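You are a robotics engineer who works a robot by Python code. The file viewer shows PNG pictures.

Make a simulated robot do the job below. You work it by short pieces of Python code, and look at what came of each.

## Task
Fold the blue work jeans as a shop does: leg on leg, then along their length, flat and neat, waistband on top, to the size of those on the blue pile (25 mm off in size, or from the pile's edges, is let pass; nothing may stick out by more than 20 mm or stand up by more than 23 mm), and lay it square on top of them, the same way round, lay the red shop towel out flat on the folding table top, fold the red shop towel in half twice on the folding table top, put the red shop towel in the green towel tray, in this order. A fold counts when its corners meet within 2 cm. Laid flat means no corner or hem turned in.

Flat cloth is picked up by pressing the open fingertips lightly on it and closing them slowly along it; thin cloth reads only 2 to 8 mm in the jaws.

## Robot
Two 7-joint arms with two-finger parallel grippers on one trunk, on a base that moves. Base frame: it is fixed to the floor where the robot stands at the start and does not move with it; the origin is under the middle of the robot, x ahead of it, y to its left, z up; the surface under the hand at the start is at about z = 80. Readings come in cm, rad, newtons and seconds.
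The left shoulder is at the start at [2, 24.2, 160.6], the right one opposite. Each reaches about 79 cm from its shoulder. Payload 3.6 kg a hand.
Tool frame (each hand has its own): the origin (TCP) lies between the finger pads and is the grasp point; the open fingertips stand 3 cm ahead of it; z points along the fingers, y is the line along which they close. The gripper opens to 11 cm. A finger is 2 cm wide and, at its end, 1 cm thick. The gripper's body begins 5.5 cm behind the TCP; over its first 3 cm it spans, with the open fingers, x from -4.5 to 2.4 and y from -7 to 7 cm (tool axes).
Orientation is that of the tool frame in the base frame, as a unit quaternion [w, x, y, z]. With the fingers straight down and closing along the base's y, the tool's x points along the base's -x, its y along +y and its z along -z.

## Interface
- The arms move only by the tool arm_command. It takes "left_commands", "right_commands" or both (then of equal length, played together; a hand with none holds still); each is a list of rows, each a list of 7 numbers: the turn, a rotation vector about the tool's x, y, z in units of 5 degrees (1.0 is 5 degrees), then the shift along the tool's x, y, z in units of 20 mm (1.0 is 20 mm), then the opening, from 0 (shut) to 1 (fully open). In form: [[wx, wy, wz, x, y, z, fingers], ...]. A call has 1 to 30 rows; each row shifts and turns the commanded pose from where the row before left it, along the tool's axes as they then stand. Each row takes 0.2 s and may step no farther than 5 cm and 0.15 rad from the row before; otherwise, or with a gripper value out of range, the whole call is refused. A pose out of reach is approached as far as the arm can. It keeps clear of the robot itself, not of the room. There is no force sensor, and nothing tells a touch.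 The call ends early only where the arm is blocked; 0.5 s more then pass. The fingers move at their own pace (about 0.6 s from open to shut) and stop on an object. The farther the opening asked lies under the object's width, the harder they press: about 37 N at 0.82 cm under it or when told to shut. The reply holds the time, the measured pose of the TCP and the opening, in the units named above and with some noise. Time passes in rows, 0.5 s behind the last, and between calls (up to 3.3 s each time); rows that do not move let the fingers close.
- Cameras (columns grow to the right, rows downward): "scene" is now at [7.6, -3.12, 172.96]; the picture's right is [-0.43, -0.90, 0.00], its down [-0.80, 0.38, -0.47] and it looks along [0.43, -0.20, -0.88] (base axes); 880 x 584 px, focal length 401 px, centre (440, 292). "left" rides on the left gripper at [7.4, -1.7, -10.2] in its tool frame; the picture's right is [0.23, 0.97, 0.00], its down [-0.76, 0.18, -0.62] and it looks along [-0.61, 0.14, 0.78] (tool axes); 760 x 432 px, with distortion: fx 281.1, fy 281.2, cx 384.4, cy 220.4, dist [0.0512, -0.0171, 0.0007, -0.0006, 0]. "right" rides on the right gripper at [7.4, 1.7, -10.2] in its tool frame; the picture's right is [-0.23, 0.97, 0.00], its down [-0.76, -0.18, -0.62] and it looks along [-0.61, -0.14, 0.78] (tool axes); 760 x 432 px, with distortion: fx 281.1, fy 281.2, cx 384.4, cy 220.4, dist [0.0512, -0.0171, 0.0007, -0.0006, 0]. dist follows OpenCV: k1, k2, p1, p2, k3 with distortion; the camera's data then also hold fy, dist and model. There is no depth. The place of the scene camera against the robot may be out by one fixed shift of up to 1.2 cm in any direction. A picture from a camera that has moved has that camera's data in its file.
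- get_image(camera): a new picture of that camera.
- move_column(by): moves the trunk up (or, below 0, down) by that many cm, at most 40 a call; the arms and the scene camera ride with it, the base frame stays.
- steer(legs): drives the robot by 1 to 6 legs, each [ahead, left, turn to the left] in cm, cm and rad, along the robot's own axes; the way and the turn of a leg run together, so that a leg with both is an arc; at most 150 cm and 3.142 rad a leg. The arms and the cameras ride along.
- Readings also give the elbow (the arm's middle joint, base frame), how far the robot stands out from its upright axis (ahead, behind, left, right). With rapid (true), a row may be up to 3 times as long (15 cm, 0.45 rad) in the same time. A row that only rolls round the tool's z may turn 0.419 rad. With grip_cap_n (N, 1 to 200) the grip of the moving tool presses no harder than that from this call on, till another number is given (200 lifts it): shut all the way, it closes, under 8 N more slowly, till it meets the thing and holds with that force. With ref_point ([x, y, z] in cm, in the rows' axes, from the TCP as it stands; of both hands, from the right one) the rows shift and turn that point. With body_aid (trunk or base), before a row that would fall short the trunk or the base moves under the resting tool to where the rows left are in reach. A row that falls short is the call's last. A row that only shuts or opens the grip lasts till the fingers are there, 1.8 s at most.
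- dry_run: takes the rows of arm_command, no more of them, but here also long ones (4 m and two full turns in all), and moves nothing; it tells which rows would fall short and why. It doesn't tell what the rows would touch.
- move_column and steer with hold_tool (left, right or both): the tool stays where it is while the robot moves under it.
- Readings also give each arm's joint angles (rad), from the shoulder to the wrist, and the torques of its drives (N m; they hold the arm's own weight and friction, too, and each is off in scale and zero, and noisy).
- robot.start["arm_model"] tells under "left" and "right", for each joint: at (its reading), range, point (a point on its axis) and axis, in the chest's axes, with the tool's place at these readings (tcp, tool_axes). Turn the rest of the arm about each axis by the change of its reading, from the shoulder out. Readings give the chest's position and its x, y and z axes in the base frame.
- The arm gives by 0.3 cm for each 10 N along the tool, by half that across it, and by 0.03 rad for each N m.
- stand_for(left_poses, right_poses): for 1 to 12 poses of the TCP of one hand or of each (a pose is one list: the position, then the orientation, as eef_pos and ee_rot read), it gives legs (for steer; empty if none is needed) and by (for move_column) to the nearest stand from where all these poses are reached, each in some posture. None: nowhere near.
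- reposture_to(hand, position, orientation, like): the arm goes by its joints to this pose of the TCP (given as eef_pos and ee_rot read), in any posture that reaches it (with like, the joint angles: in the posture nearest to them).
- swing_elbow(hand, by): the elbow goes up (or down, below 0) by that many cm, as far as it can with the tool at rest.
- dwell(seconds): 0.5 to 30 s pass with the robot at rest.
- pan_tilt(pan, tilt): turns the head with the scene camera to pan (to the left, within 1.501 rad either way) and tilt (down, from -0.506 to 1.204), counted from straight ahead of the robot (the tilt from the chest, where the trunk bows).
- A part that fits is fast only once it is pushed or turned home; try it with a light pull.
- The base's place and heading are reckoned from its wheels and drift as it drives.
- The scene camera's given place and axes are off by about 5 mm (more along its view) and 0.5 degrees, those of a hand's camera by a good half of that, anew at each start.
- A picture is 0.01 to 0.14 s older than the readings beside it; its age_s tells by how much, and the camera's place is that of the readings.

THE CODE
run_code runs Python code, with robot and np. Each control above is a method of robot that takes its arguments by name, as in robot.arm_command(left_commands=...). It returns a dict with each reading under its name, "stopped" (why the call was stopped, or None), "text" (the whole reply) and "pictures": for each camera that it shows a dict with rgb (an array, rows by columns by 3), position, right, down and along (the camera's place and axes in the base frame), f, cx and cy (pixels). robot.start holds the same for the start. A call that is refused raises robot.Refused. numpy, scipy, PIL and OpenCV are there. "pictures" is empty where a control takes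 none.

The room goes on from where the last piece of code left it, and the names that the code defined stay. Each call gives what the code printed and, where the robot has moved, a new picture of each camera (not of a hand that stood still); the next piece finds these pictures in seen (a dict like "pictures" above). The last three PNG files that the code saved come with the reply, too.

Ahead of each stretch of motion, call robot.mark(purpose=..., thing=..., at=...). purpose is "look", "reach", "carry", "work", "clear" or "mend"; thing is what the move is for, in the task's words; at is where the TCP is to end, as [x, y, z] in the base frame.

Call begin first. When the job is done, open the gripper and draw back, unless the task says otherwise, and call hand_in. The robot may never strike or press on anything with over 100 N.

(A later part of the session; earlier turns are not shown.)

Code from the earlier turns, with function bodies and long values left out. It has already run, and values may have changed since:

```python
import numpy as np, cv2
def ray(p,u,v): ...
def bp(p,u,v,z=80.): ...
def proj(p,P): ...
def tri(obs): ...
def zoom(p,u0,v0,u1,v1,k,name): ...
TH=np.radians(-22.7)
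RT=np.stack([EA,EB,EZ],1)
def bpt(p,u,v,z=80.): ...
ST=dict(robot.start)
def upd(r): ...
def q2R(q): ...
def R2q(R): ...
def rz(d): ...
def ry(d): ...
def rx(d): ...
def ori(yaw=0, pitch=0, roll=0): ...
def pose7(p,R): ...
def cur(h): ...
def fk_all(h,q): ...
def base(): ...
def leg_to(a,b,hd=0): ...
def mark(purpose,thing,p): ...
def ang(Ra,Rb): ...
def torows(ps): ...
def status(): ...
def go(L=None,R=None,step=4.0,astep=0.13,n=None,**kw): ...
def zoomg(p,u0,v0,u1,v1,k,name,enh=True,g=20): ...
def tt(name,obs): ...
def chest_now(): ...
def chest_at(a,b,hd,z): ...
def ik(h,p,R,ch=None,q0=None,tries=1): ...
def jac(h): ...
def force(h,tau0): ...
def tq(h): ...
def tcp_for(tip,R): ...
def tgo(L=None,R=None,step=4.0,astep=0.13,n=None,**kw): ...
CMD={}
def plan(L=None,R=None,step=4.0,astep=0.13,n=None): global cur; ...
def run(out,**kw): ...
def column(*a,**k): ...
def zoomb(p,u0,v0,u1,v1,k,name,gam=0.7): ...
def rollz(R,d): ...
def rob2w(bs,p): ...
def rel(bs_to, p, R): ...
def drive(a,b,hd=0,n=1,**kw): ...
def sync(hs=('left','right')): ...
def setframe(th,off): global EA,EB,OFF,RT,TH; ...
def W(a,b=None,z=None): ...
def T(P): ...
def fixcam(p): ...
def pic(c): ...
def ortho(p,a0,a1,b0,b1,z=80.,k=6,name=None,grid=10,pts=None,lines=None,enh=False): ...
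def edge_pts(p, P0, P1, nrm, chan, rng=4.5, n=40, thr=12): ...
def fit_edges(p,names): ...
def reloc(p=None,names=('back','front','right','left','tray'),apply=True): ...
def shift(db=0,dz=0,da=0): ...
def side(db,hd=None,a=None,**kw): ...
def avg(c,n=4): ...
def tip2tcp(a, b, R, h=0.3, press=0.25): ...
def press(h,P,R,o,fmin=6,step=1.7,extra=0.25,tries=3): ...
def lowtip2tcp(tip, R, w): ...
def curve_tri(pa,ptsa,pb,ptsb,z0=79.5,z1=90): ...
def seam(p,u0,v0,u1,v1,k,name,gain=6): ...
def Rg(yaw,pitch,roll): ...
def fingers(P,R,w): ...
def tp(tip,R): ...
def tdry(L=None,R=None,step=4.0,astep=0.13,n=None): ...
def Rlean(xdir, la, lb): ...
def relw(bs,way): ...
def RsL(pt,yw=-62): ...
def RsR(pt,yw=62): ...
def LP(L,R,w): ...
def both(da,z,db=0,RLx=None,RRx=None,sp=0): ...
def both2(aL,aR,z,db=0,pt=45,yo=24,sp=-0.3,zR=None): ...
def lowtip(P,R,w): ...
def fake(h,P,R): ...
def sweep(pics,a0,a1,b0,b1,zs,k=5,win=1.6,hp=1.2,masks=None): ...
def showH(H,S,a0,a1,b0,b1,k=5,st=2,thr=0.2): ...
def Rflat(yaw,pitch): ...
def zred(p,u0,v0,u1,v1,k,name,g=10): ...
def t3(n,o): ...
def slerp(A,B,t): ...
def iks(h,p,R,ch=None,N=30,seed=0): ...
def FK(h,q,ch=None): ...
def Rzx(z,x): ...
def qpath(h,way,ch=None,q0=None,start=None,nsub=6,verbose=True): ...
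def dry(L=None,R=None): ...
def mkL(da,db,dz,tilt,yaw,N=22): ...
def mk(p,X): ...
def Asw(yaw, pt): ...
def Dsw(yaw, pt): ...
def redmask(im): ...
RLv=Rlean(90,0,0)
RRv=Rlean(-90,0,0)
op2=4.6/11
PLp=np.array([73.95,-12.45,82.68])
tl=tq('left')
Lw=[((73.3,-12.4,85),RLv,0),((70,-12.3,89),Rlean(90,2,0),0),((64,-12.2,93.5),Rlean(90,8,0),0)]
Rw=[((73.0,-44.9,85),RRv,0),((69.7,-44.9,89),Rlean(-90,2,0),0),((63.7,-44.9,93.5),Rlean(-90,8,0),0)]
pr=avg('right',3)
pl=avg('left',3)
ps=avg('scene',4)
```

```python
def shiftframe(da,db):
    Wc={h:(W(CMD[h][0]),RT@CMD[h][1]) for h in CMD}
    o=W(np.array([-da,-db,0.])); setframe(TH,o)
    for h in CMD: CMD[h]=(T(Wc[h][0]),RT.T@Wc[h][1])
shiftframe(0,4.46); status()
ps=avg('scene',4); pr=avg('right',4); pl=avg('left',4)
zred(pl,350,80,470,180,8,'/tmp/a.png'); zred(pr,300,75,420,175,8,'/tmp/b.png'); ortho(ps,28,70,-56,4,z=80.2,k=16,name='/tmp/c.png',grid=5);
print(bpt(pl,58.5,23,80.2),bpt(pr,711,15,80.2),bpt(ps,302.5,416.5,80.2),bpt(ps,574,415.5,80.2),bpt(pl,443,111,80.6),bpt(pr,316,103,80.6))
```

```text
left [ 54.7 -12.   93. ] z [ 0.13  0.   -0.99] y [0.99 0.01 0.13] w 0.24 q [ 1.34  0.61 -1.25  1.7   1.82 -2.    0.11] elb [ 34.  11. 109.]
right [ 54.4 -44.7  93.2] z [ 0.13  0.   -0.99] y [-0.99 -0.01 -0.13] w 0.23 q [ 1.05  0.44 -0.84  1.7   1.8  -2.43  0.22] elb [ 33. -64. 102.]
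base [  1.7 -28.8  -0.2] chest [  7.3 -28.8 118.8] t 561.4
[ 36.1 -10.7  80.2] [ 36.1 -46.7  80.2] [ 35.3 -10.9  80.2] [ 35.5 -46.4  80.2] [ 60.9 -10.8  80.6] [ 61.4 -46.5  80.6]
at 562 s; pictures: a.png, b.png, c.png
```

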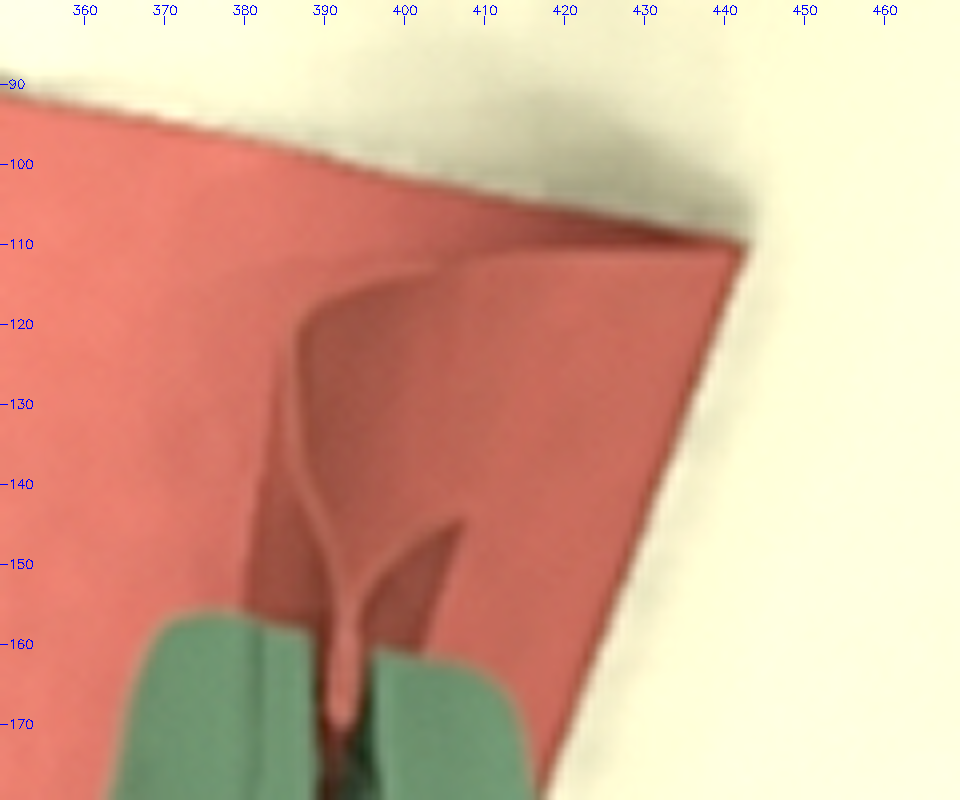

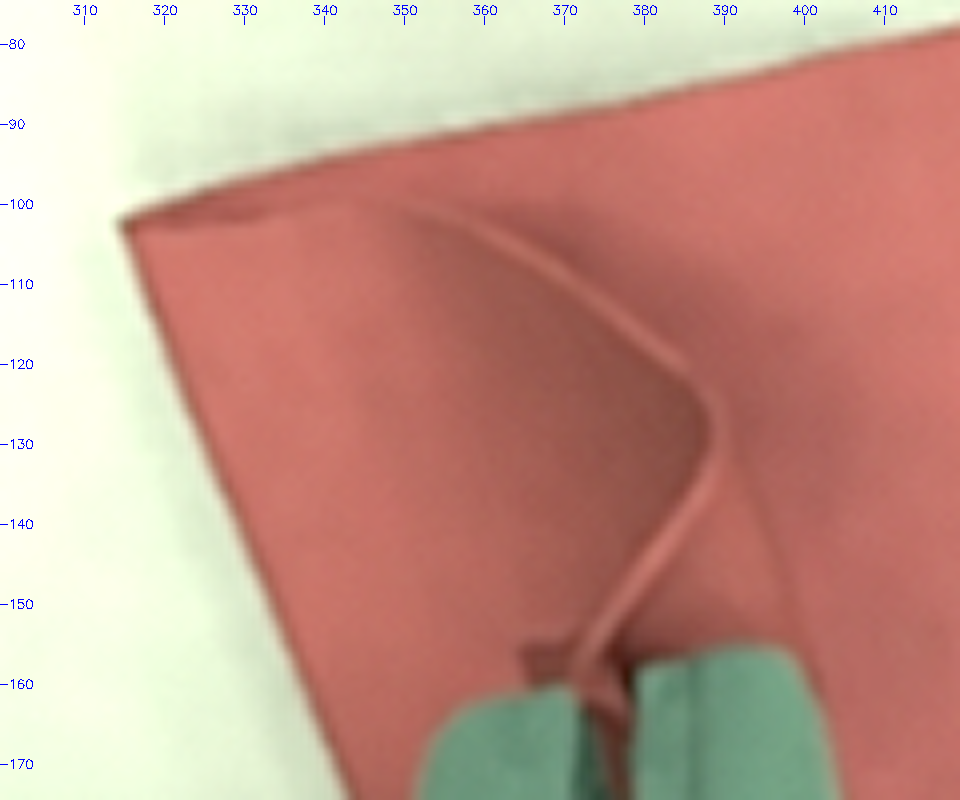

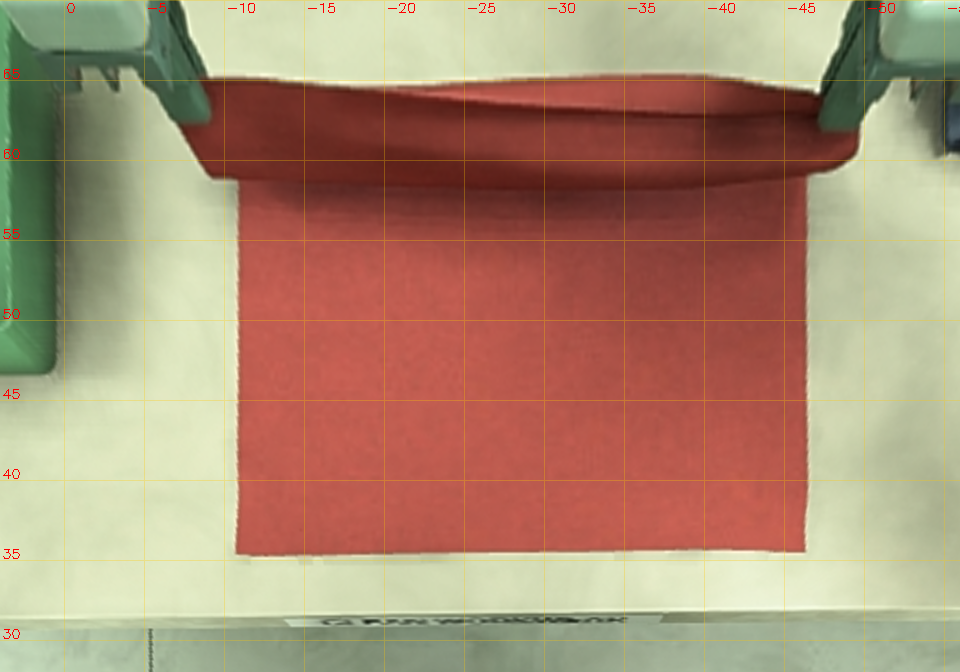

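```python
bL,bR=-12.3,-45.0
mark('work','red shop towel',(37.3,bR,83))
column(6.5)
arc=[((50.5,95.6),18),((46,92.3),32),((42.7,87.8),45),((41.0,84),55)]
Lw=[(tp((a,bL,z),Rlean(90,l,0)),Rlean(90,l,0),0) for (a,z),l in arc]
Rw=[(tp((a-.4*i/3,bR,z),Rlean(-90,l,0)),Rlean(-90,l,0),0) for i,((a,z),l) in enumerate(arc)]
RLe=Rlean(90,60,0); RRe=Rlean(-90,60,0)
Lw.append((tp((40.3,bL,82.0),RLe),RLe,0)); Rw.append((tp((39.8,bR,82.0),RRe),RRe,0))
tgo(L=Lw,R=Rw,n=[3,3,3,3,3]); status()
ps=avg('scene',4); pr=avg('right',4); pl=avg('left',4)
ortho(ps,28,66,-56,-2,z=80.2,k=16,name='/tmp/c.png',grid=5); zred(pl,280,0,600,260,3,'/tmp/a.png',g=20); zred(pr,170,0,490,260,3,'/tmp/b.png',g=20)
```

```text
column None [  5.3 -28.8 125.4]
left err [-0.21 -0.16  0.09] 0.7 w 0.24 rows 15
right err [-0.09  0.12  0.26] 0.3 w 0.25 rows 15
left [ 37.5 -12.5  83.6] z [ 0.86 -0.01 -0.51] y [0.51 0.   0.86] w 0.24 q [ 0.72  0.74 -1.83  2.07 -0.04 -1.76  0.85] elb [ 21.  14. 105.]
right [ 37.1 -44.9  83.8] z [ 0.87  0.01 -0.5 ] y [-0.5   0.   -0.87] w 0.25 q [ 0.63  0.74 -1.73  2.07 -0.09 -1.72  0.76] elb [ 19. -72. 104.]
base [  1.7 -28.8  -0.2] chest [  5.3 -28.8 125.5] t 566.9
at 567 s; pictures: scene, right, left, c.png, a.png, b.png
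```

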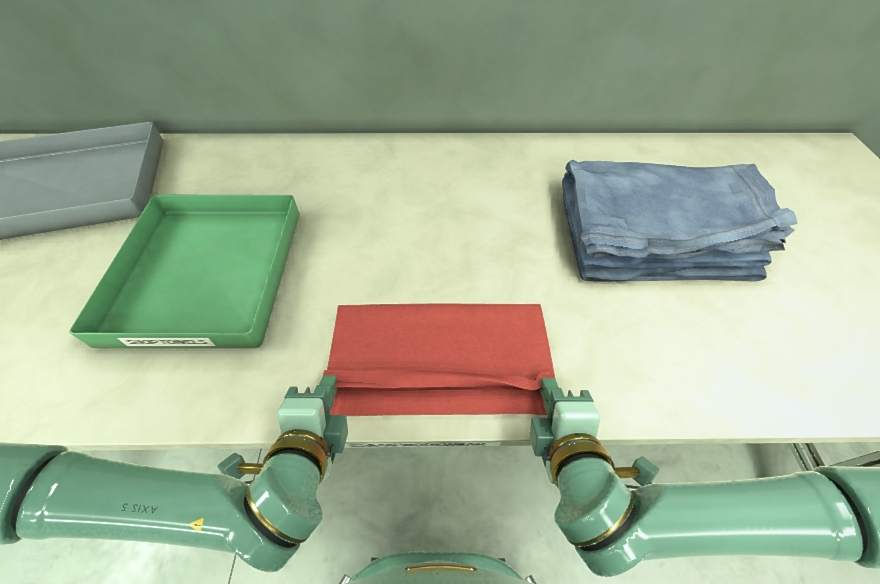

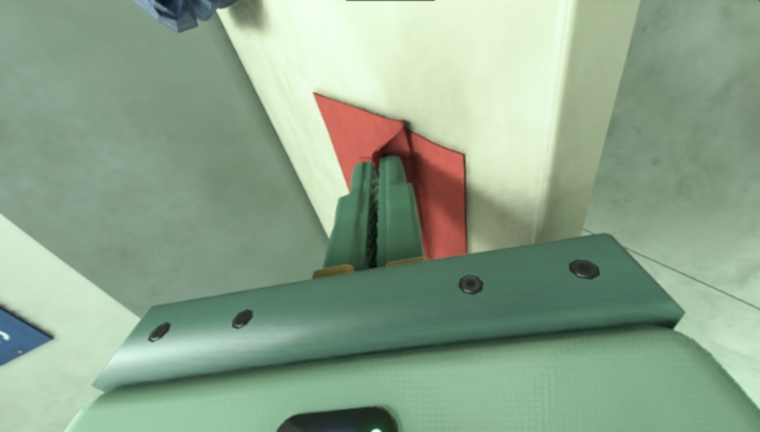

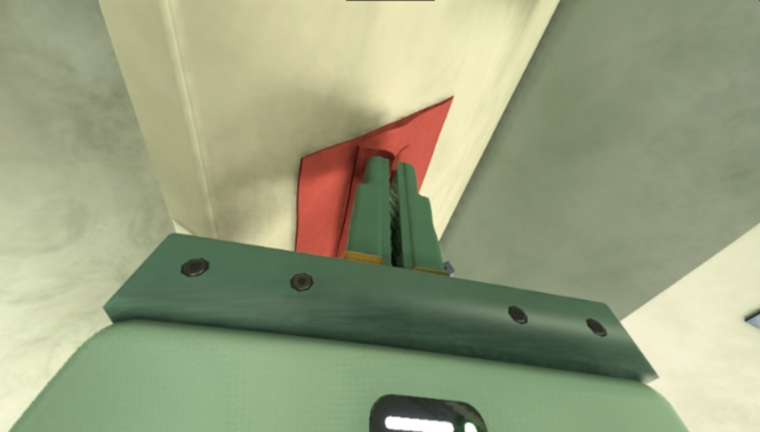

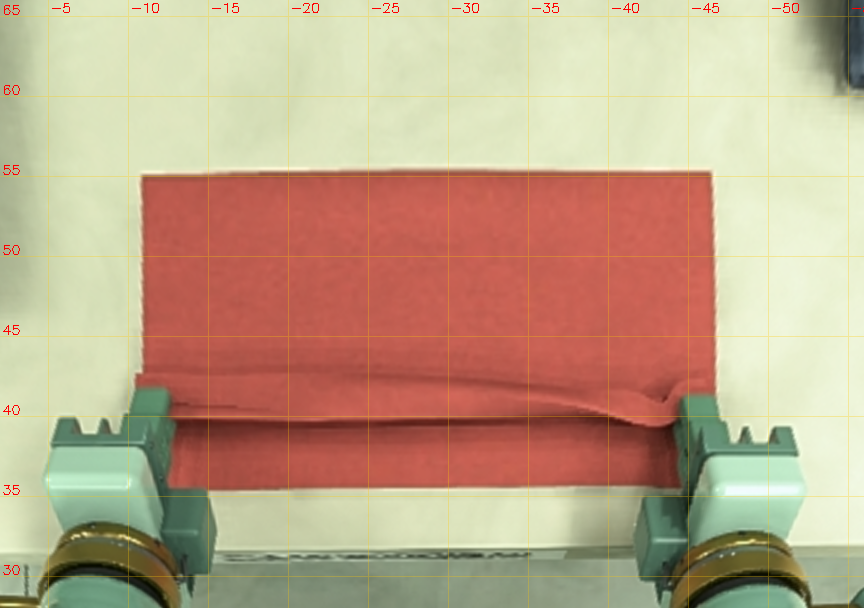

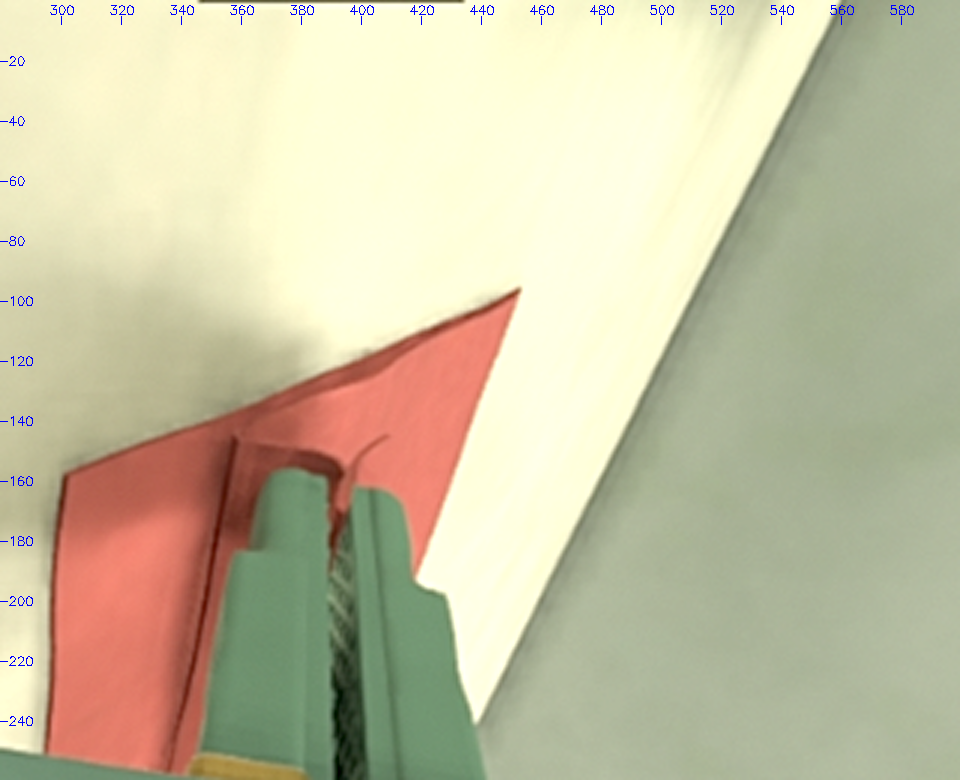

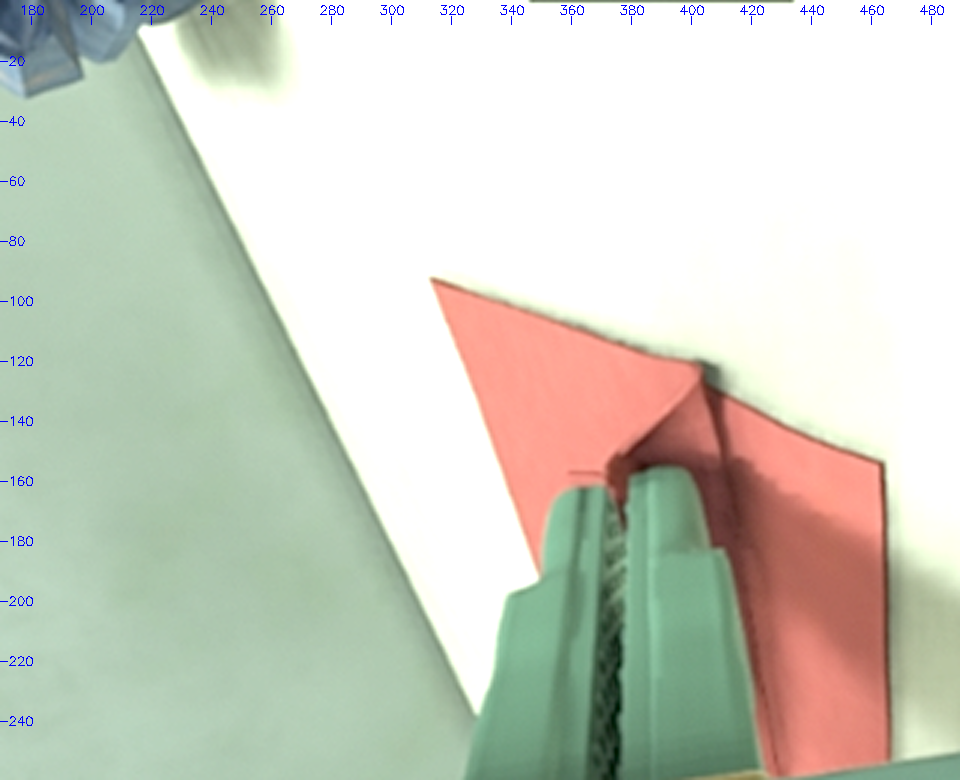

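```python
PL0,PR0=CMD['left'][0].copy(),CMD['right'][0].copy()
def lowfix(P,R,w0,w1):
    s=np.sign(R[2,1]); return P+s*R[:,1]*(w1-w0)/2
w1=3.8
mark('work','red shop towel',lowfix(PR0,RRe,.24,w1))
Lw=[(lowfix(PL0,RLe,.24,w1),RLe,w1/11)]*2; Rw=[(lowfix(PR0,RRe,.24,w1),RRe,w1/11)]*2
tgo(L=Lw,R=Rw,n=[6,2]); status()
ps=avg('scene',4); pr=avg('right',4); pl=avg('left',4)
zred(ps,300,340,590,440,4,'/tmp/c.png'); zred(pl,280,80,480,240,5,'/tmp/a.png'); zred(pr,290,80,490,240,5,'/tmp/b.png')
```

```text
left err [-0.21  0.09  0.19] 0.3 w 3.81 rows 8
right err [-0.18  0.13  0.37] 0.3 w 3.77 rows 8
left [ 38.4 -12.2  85.2] z [ 0.86 -0.   -0.5 ] y [ 0.5  -0.    0.86] w 3.81 q [ 0.75  0.76 -1.8   2.12 -0.   -1.76  0.81] elb [ 22.  15. 105.]
right [ 37.9 -44.9  85.4] z [ 0.87 -0.   -0.5 ] y [-0.5   0.   -0.87] w 3.77 q [ 0.64  0.75 -1.7   2.12 -0.05 -1.74  0.73] elb [ 20. -72. 104.]
base [  1.7 -28.8  -0.2] chest [  5.3 -28.8 125.5] t 569.4
at 569 s; pictures: scene, right, left, c.png, a.png, b.png
```

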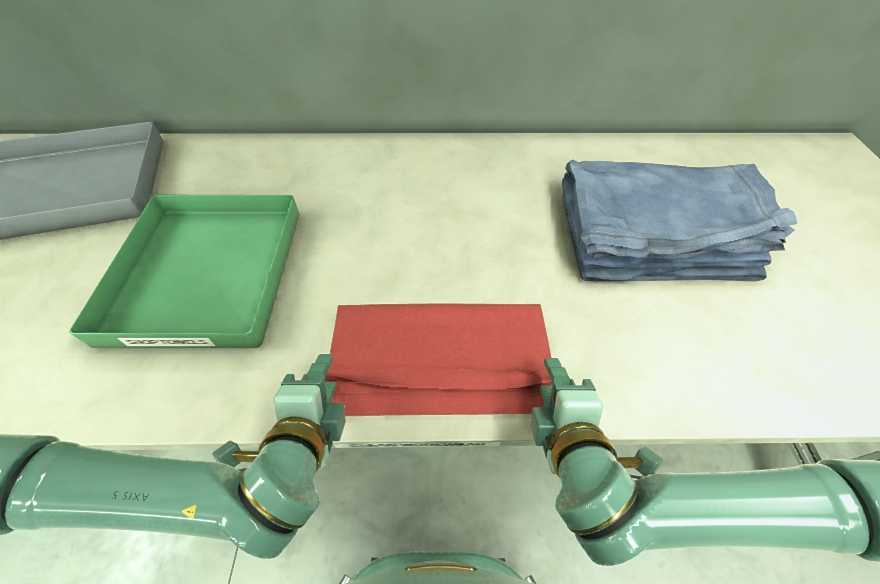

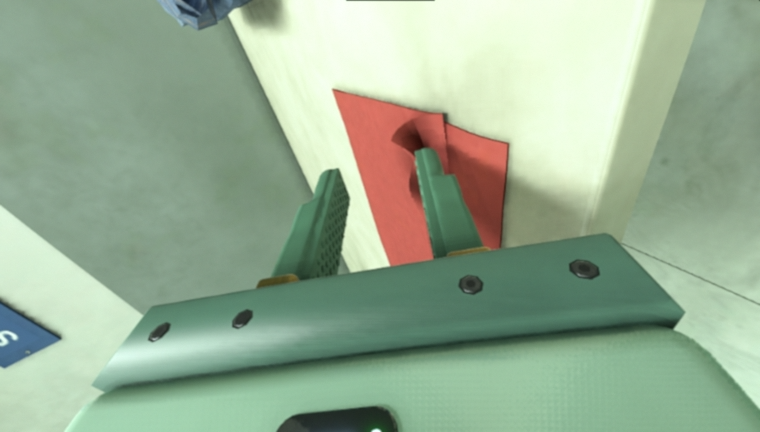

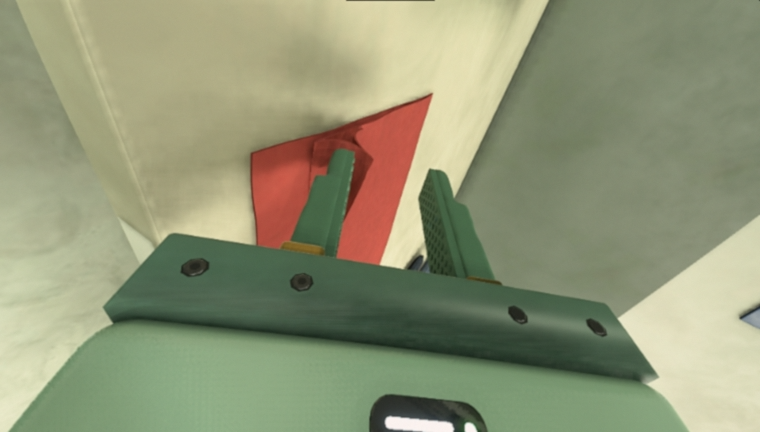

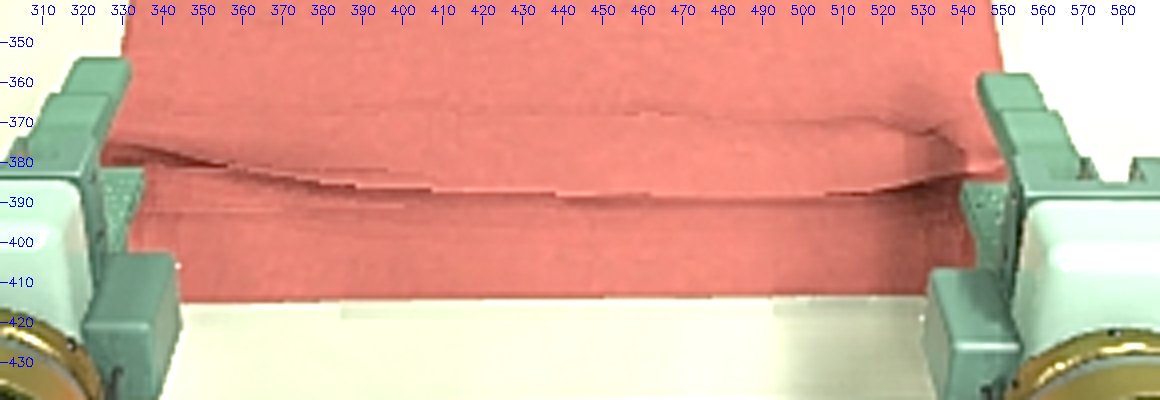

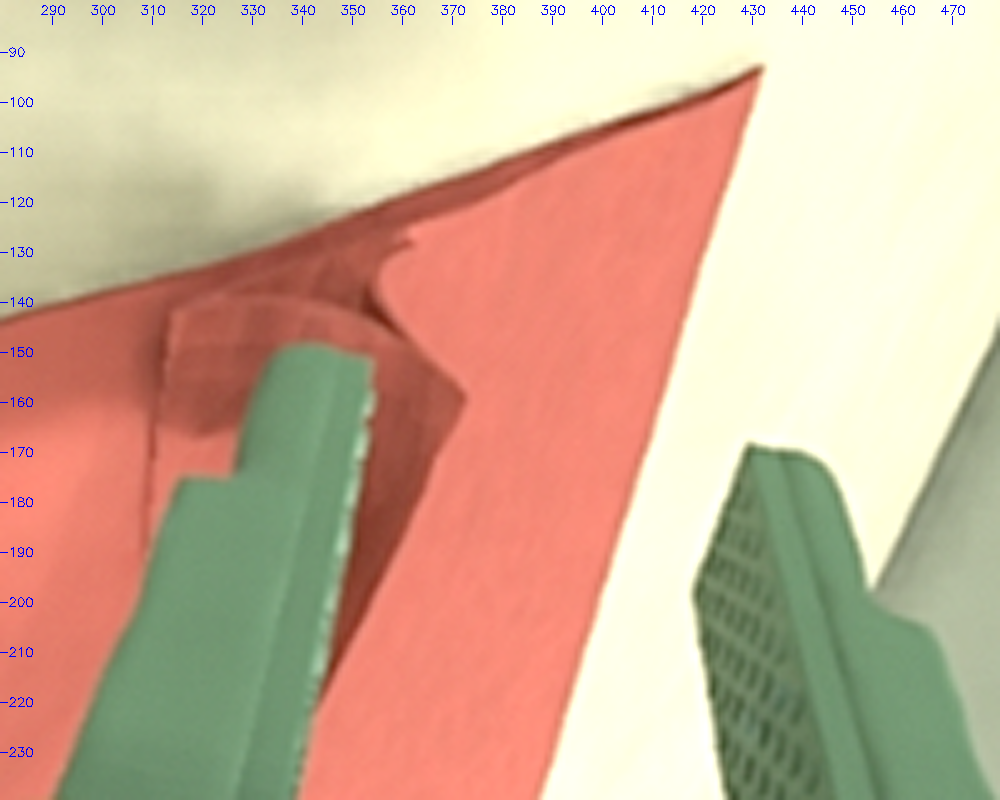

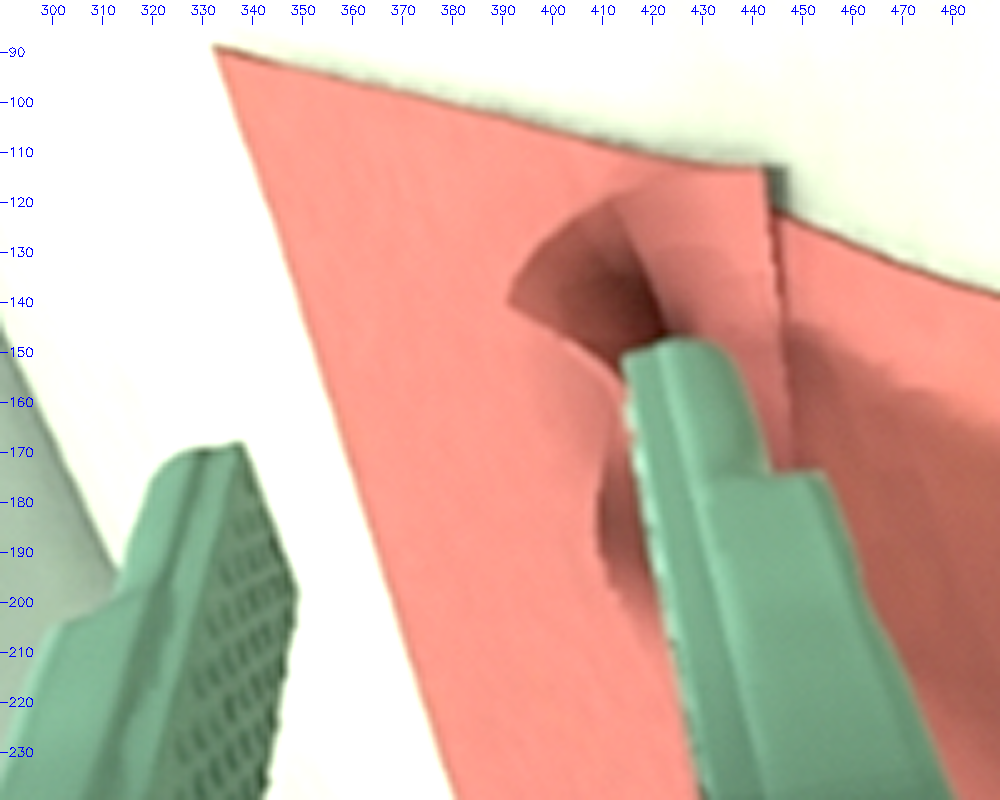

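```python
ps=avg('scene',10)
zred(ps,310,345,390,420,12,'/tmp/a.png'); zred(ps,495,345,575,420,12,'/tmp/b.png')
def ray(p,u,v,zs=(80.3,81,82,83,84)):
    return [(bpt(p,u,v,z).round(1).tolist(), proj(ps,W(bpt(p,u,v,z))).round(0).tolist()) for z in zs]
for nm,p,uv in (('L ridge',pl,(372.5,159)),('L corner',pl,(362,128)),('L crease',pl,(314,142)),('R corner',pr,(391,140)),('R crease',pr,(442,113)),('R mid',pr,(411,120))):
    print(nm,ray(p,*uv))
ortho(ps,32,60,-52,-6,z=80.6,k=22,name='/tmp/c.png',grid=5,enh=True);
```

```text
Traceback (most recent call last):
  File "code3", line 9, in bpt
    def bpt(p,u,v,z=80.): return np.round(T(bp(p,u,v,z)),1)
                                            ~~^^^^^^^^^
  File "code2", line 11, in bp
    d=ray(p,u,v); o=np.array(p['position']); return o+d*(z-o[2])/d[2]
  File "code243", line 5, in ray
    return [(bpt(p,u,v,z).round(1).tolist(), proj(ps,W(bpt(p,u,v,z))).round(0).tolist()) for z in zs]
             ~~~^^^^^^^^^
  File "code3", line 9, in bpt
    def bpt(p,u,v,z=80.): return np.round(T(bp(p,u,v,z)),1)
                                            ~~^^^^^^^^^
RecursionError: maximum recursion depth exceeded
at 569 s; pictures: a.png, b.png
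```

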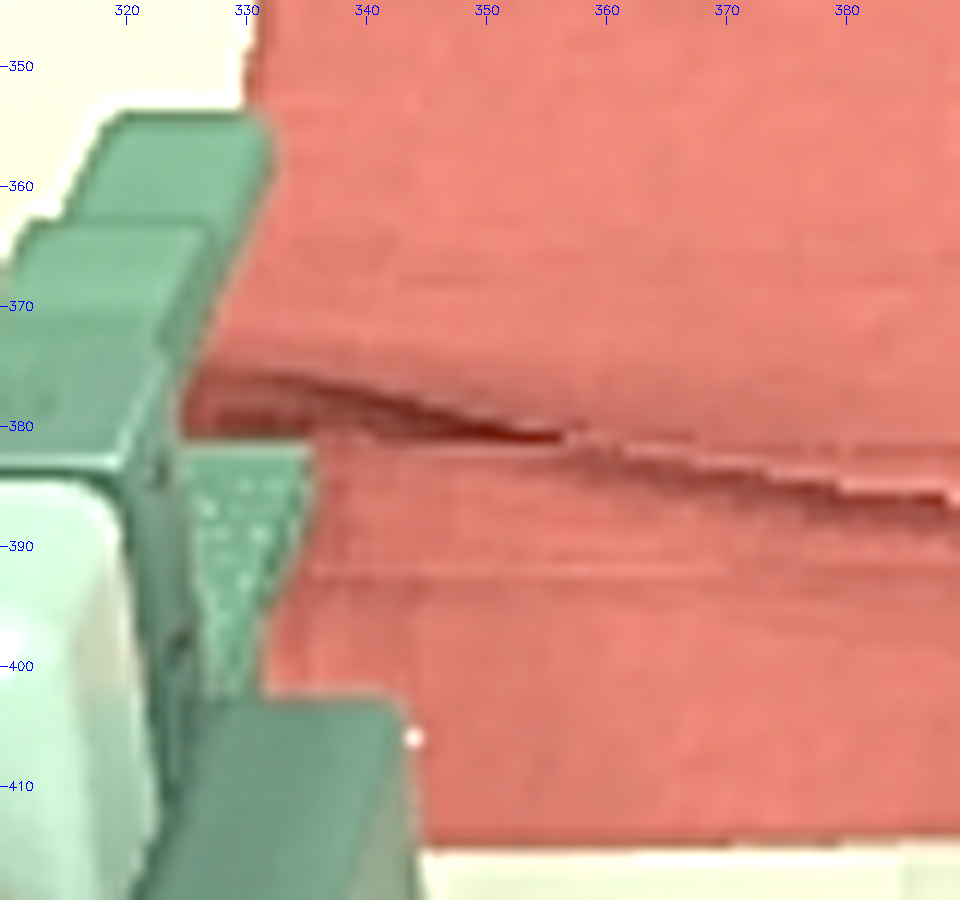

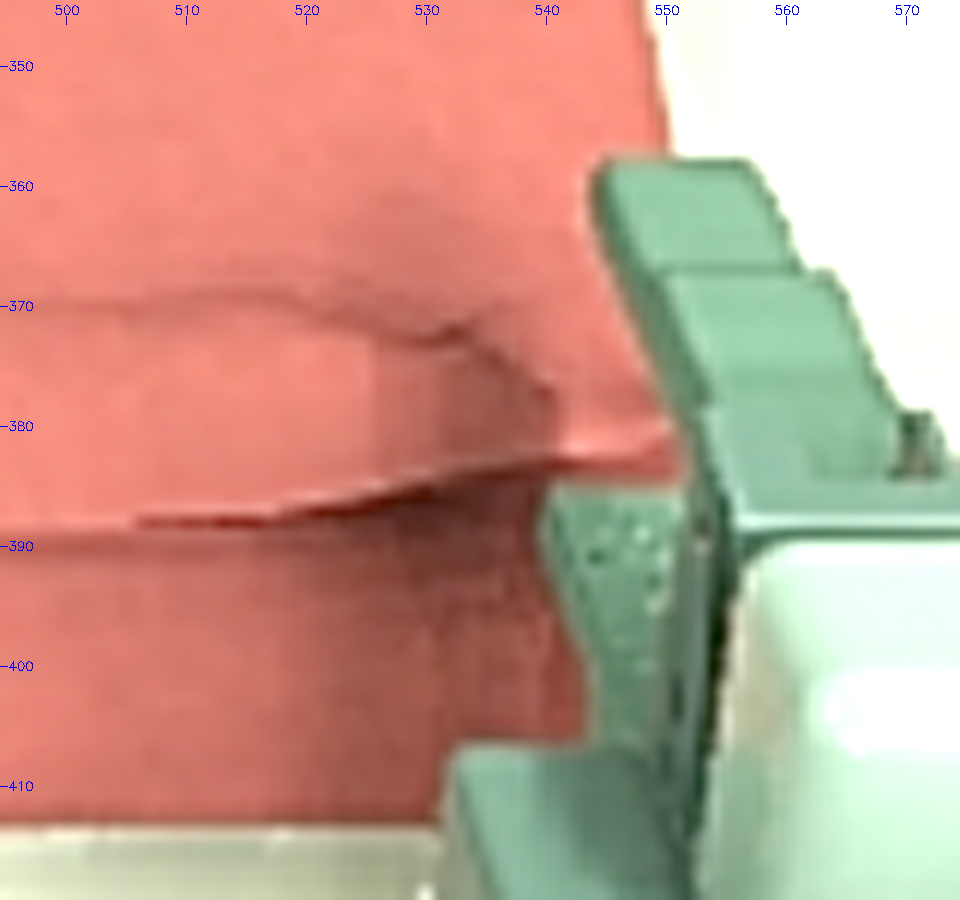

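```python
import linecache
src=''.join(linecache.getlines('code2'))
exec(src[src.index('def ray'):src.index('def bp')])
def along(p,u,v,zs=(80.3,81,82,83,84)):
    return [(bpt(p,u,v,z).round(1).tolist(), proj(ps,W(bpt(p,u,v,z))).round(0).tolist()) for z in zs]
for nm,p,uv in (('L ridge',pl,(372.5,159)),('L corner',pl,(362,128)),('L crease',pl,(314,142)),('R corner',pr,(391,140)),('R crease',pr,(442,113)),('R mid',pr,(411,120))):
    print(nm,along(p,*uv))
ortho(ps,32,60,-52,-6,z=80.6,k=22,name='/tmp/c.png',grid=5,enh=True);
pl=avg('left',10); pr=avg('right',10)
zred(pl,300,110,400,200,10,'/tmp/a.png'); zred(pr,375,100,475,215,9,'/tmp/b.png')
```

```text
L ridge [([46.1, -14.4, 80.3], [351.0, 350.0]), ([44.7, -13.6, 81.0], [344.0, 356.0]), ([42.7, -12.5, 82.0], [334.0, 364.0]), ([40.7, -11.4, 83.0], [323.0, 374.0]), ([38.6, -10.3, 84.0], [311.0, 384.0])]
L corner [([43.7, -11.5, 80.3], [331.0, 363.0]), ([42.5, -11.0, 81.0], [326.0, 368.0]), ([40.8, -10.2, 82.0], [317.0, 376.0]), ([39.0, -9.4, 83.0], [308.0, 384.0]), ([37.3, -8.6, 84.0], [298.0, 393.0])]
L crease [([39.3, -11.3, 80.3], [325.0, 390.0]), ([38.4, -10.8, 81.0], [320.0, 393.0]), ([37.2, -10.0, 82.0], [311.0, 399.0]), ([36.0, -9.3, 83.0], [303.0, 404.0]), ([34.8, -8.5, 84.0], [293.0, 410.0])]
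R corner [([46.0, -44.1, 80.3], [534.0, 350.0]), ([44.5, -44.8, 81.0], [540.0, 357.0]), ([42.5, -45.7, 82.0], [549.0, 365.0]), ([40.4, -46.7, 83.0], [560.0, 375.0]), ([38.3, -47.6, 84.0], [570.0, 386.0])]
R crease [([39.7, -47.1, 80.3], [559.0, 387.0]), ([38.8, -47.5, 81.0], [564.0, 391.0]), ([37.4, -48.1, 82.0], [571.0, 397.0]), ([36.1, -48.7, 83.0], [579.0, 403.0]), ([34.8, -49.3, 84.0], [587.0, 410.0])]
R mid [([42.7, -46.2, 80.3], [550.0, 369.0]), ([41.5, -46.7, 81.0], [555.0, 374.0]), ([39.8, -47.4, 82.0], [563.0, 382.0]), ([38.2, -48.1, 83.0], [572.0, 389.0]), ([36.5, -48.8, 84.0], [581.0, 398.0])]
at 569 s; pictures: c.png, a.png, b.png
```

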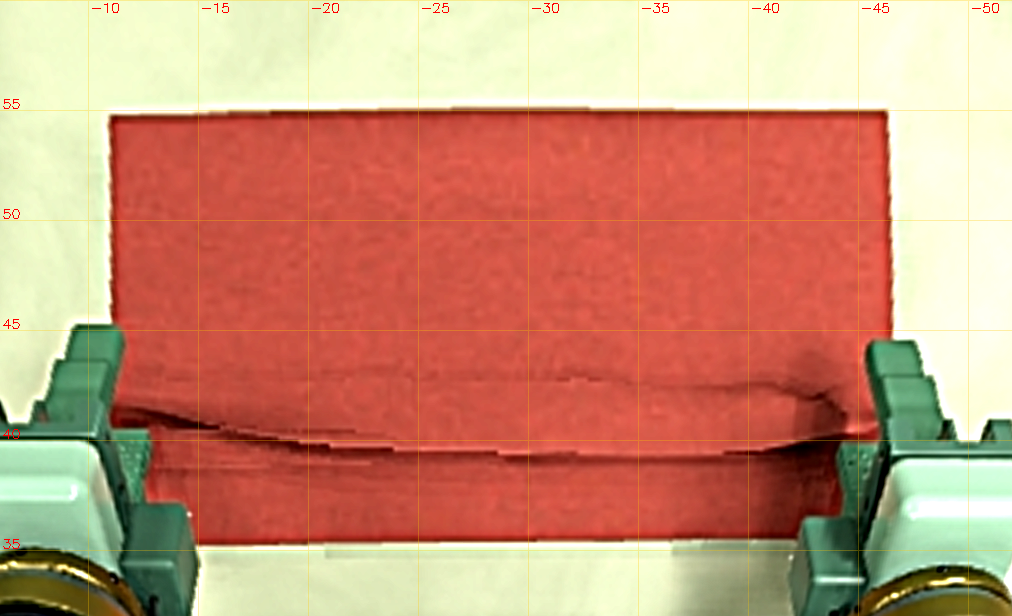

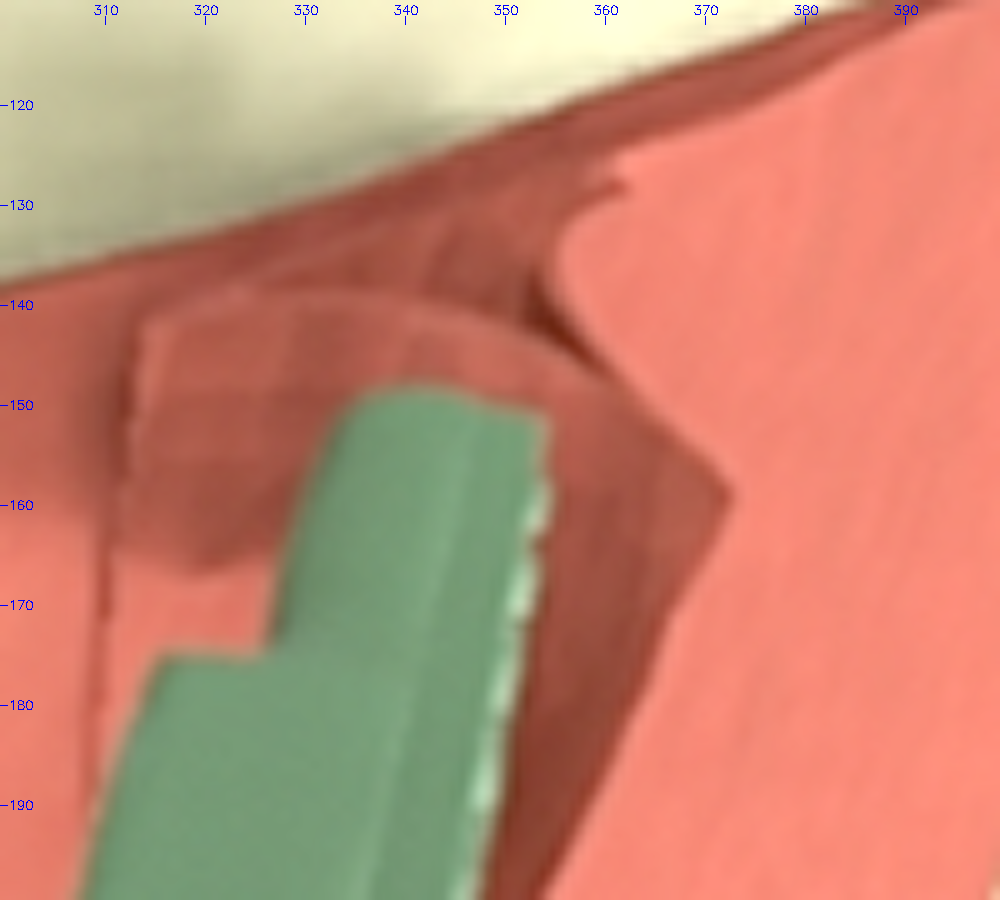

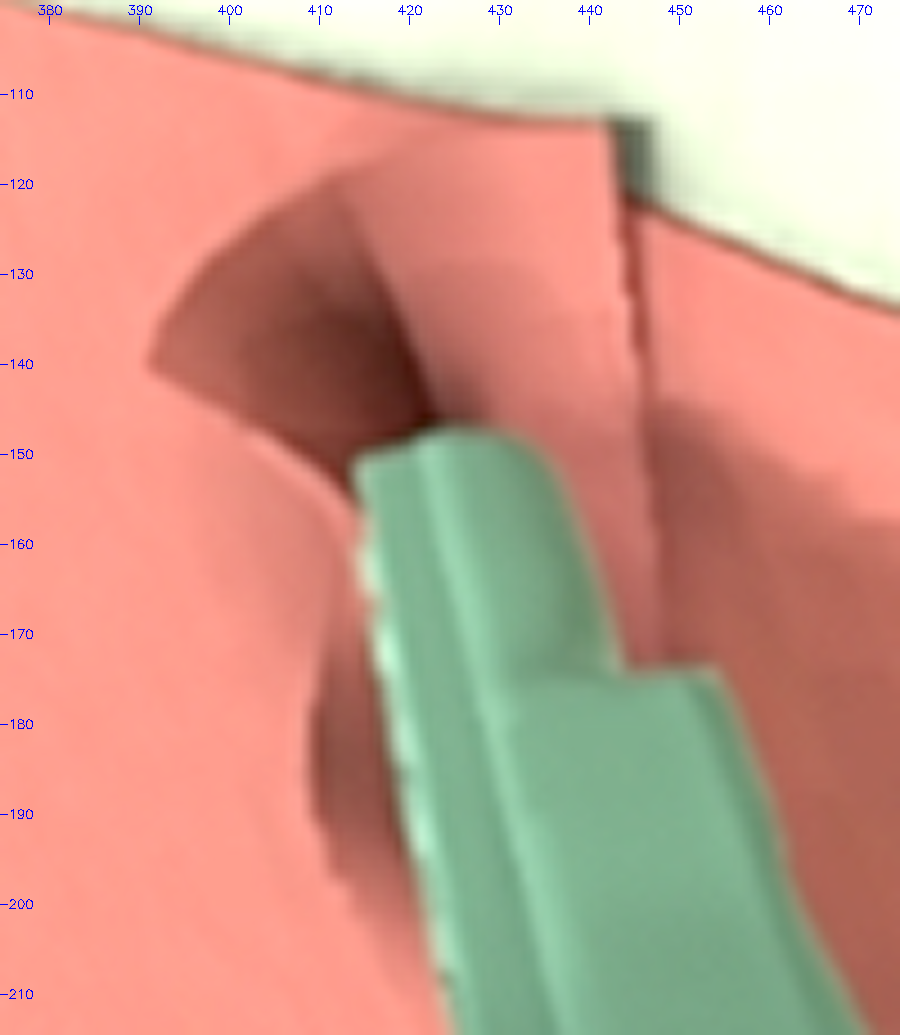

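```python
PL0,PR0=CMD['left'][0].copy(),CMD['right'][0].copy()
mark('mend','red shop towel',(41.3,-46,87.5))
o=5.0/11
RL1=Rlean(90,48,0); RR1=Rlean(-90,48,0); RL2=Rlean(90,12,0); RR2=Rlean(-90,12,0)
Lw=[(PL0+[-1.0,0,1.6],RL1,.36),(tp((41.0,-12,85.2),RL2),RL2,o)]
Rw=[(PR0+[-1.0,0,1.6],RR1,.36),(tp((41.2,-45.8,85.2),RR2),RR2,o)]
tgo(L=Lw,R=Rw,n=[3,6]); status()
ps=avg('scene',8); pr=avg('right',6); pl=avg('left',6)
zred(ps,300,340,590,440,4,'/tmp/c.png'); zred(pl,300,90,480,230,6,'/tmp/a.png'); zred(pr,290,80,470,220,6,'/tmp/b.png')
```

```text
left err [-0.07  0.02  0.18] 0.5 w 5.04 rows 9
right err [-0.14  0.06  0.4 ] 0.2 w 4.98 rows 9
left [ 40.3 -12.   88.3] z [ 0.2  -0.   -0.98] y [ 0.98 -0.    0.2 ] w 5.04 q [ 1.09  0.78 -1.56  2.09  1.33 -1.68  0.31] elb [ 28.  15. 112.]
right [ 40.4 -45.7  88.5] z [ 0.2  -0.   -0.98] y [-0.98 -0.   -0.2 ] w 4.98 q [ 0.97  0.77 -1.4   2.09  1.33 -1.78  0.28] elb [ 26. -73. 110.]
base [  1.7 -28.8  -0.2] chest [  5.3 -28.8 125.4] t 572.0
at 572 s; pictures: scene, right, left, c.png, a.png, b.png
```

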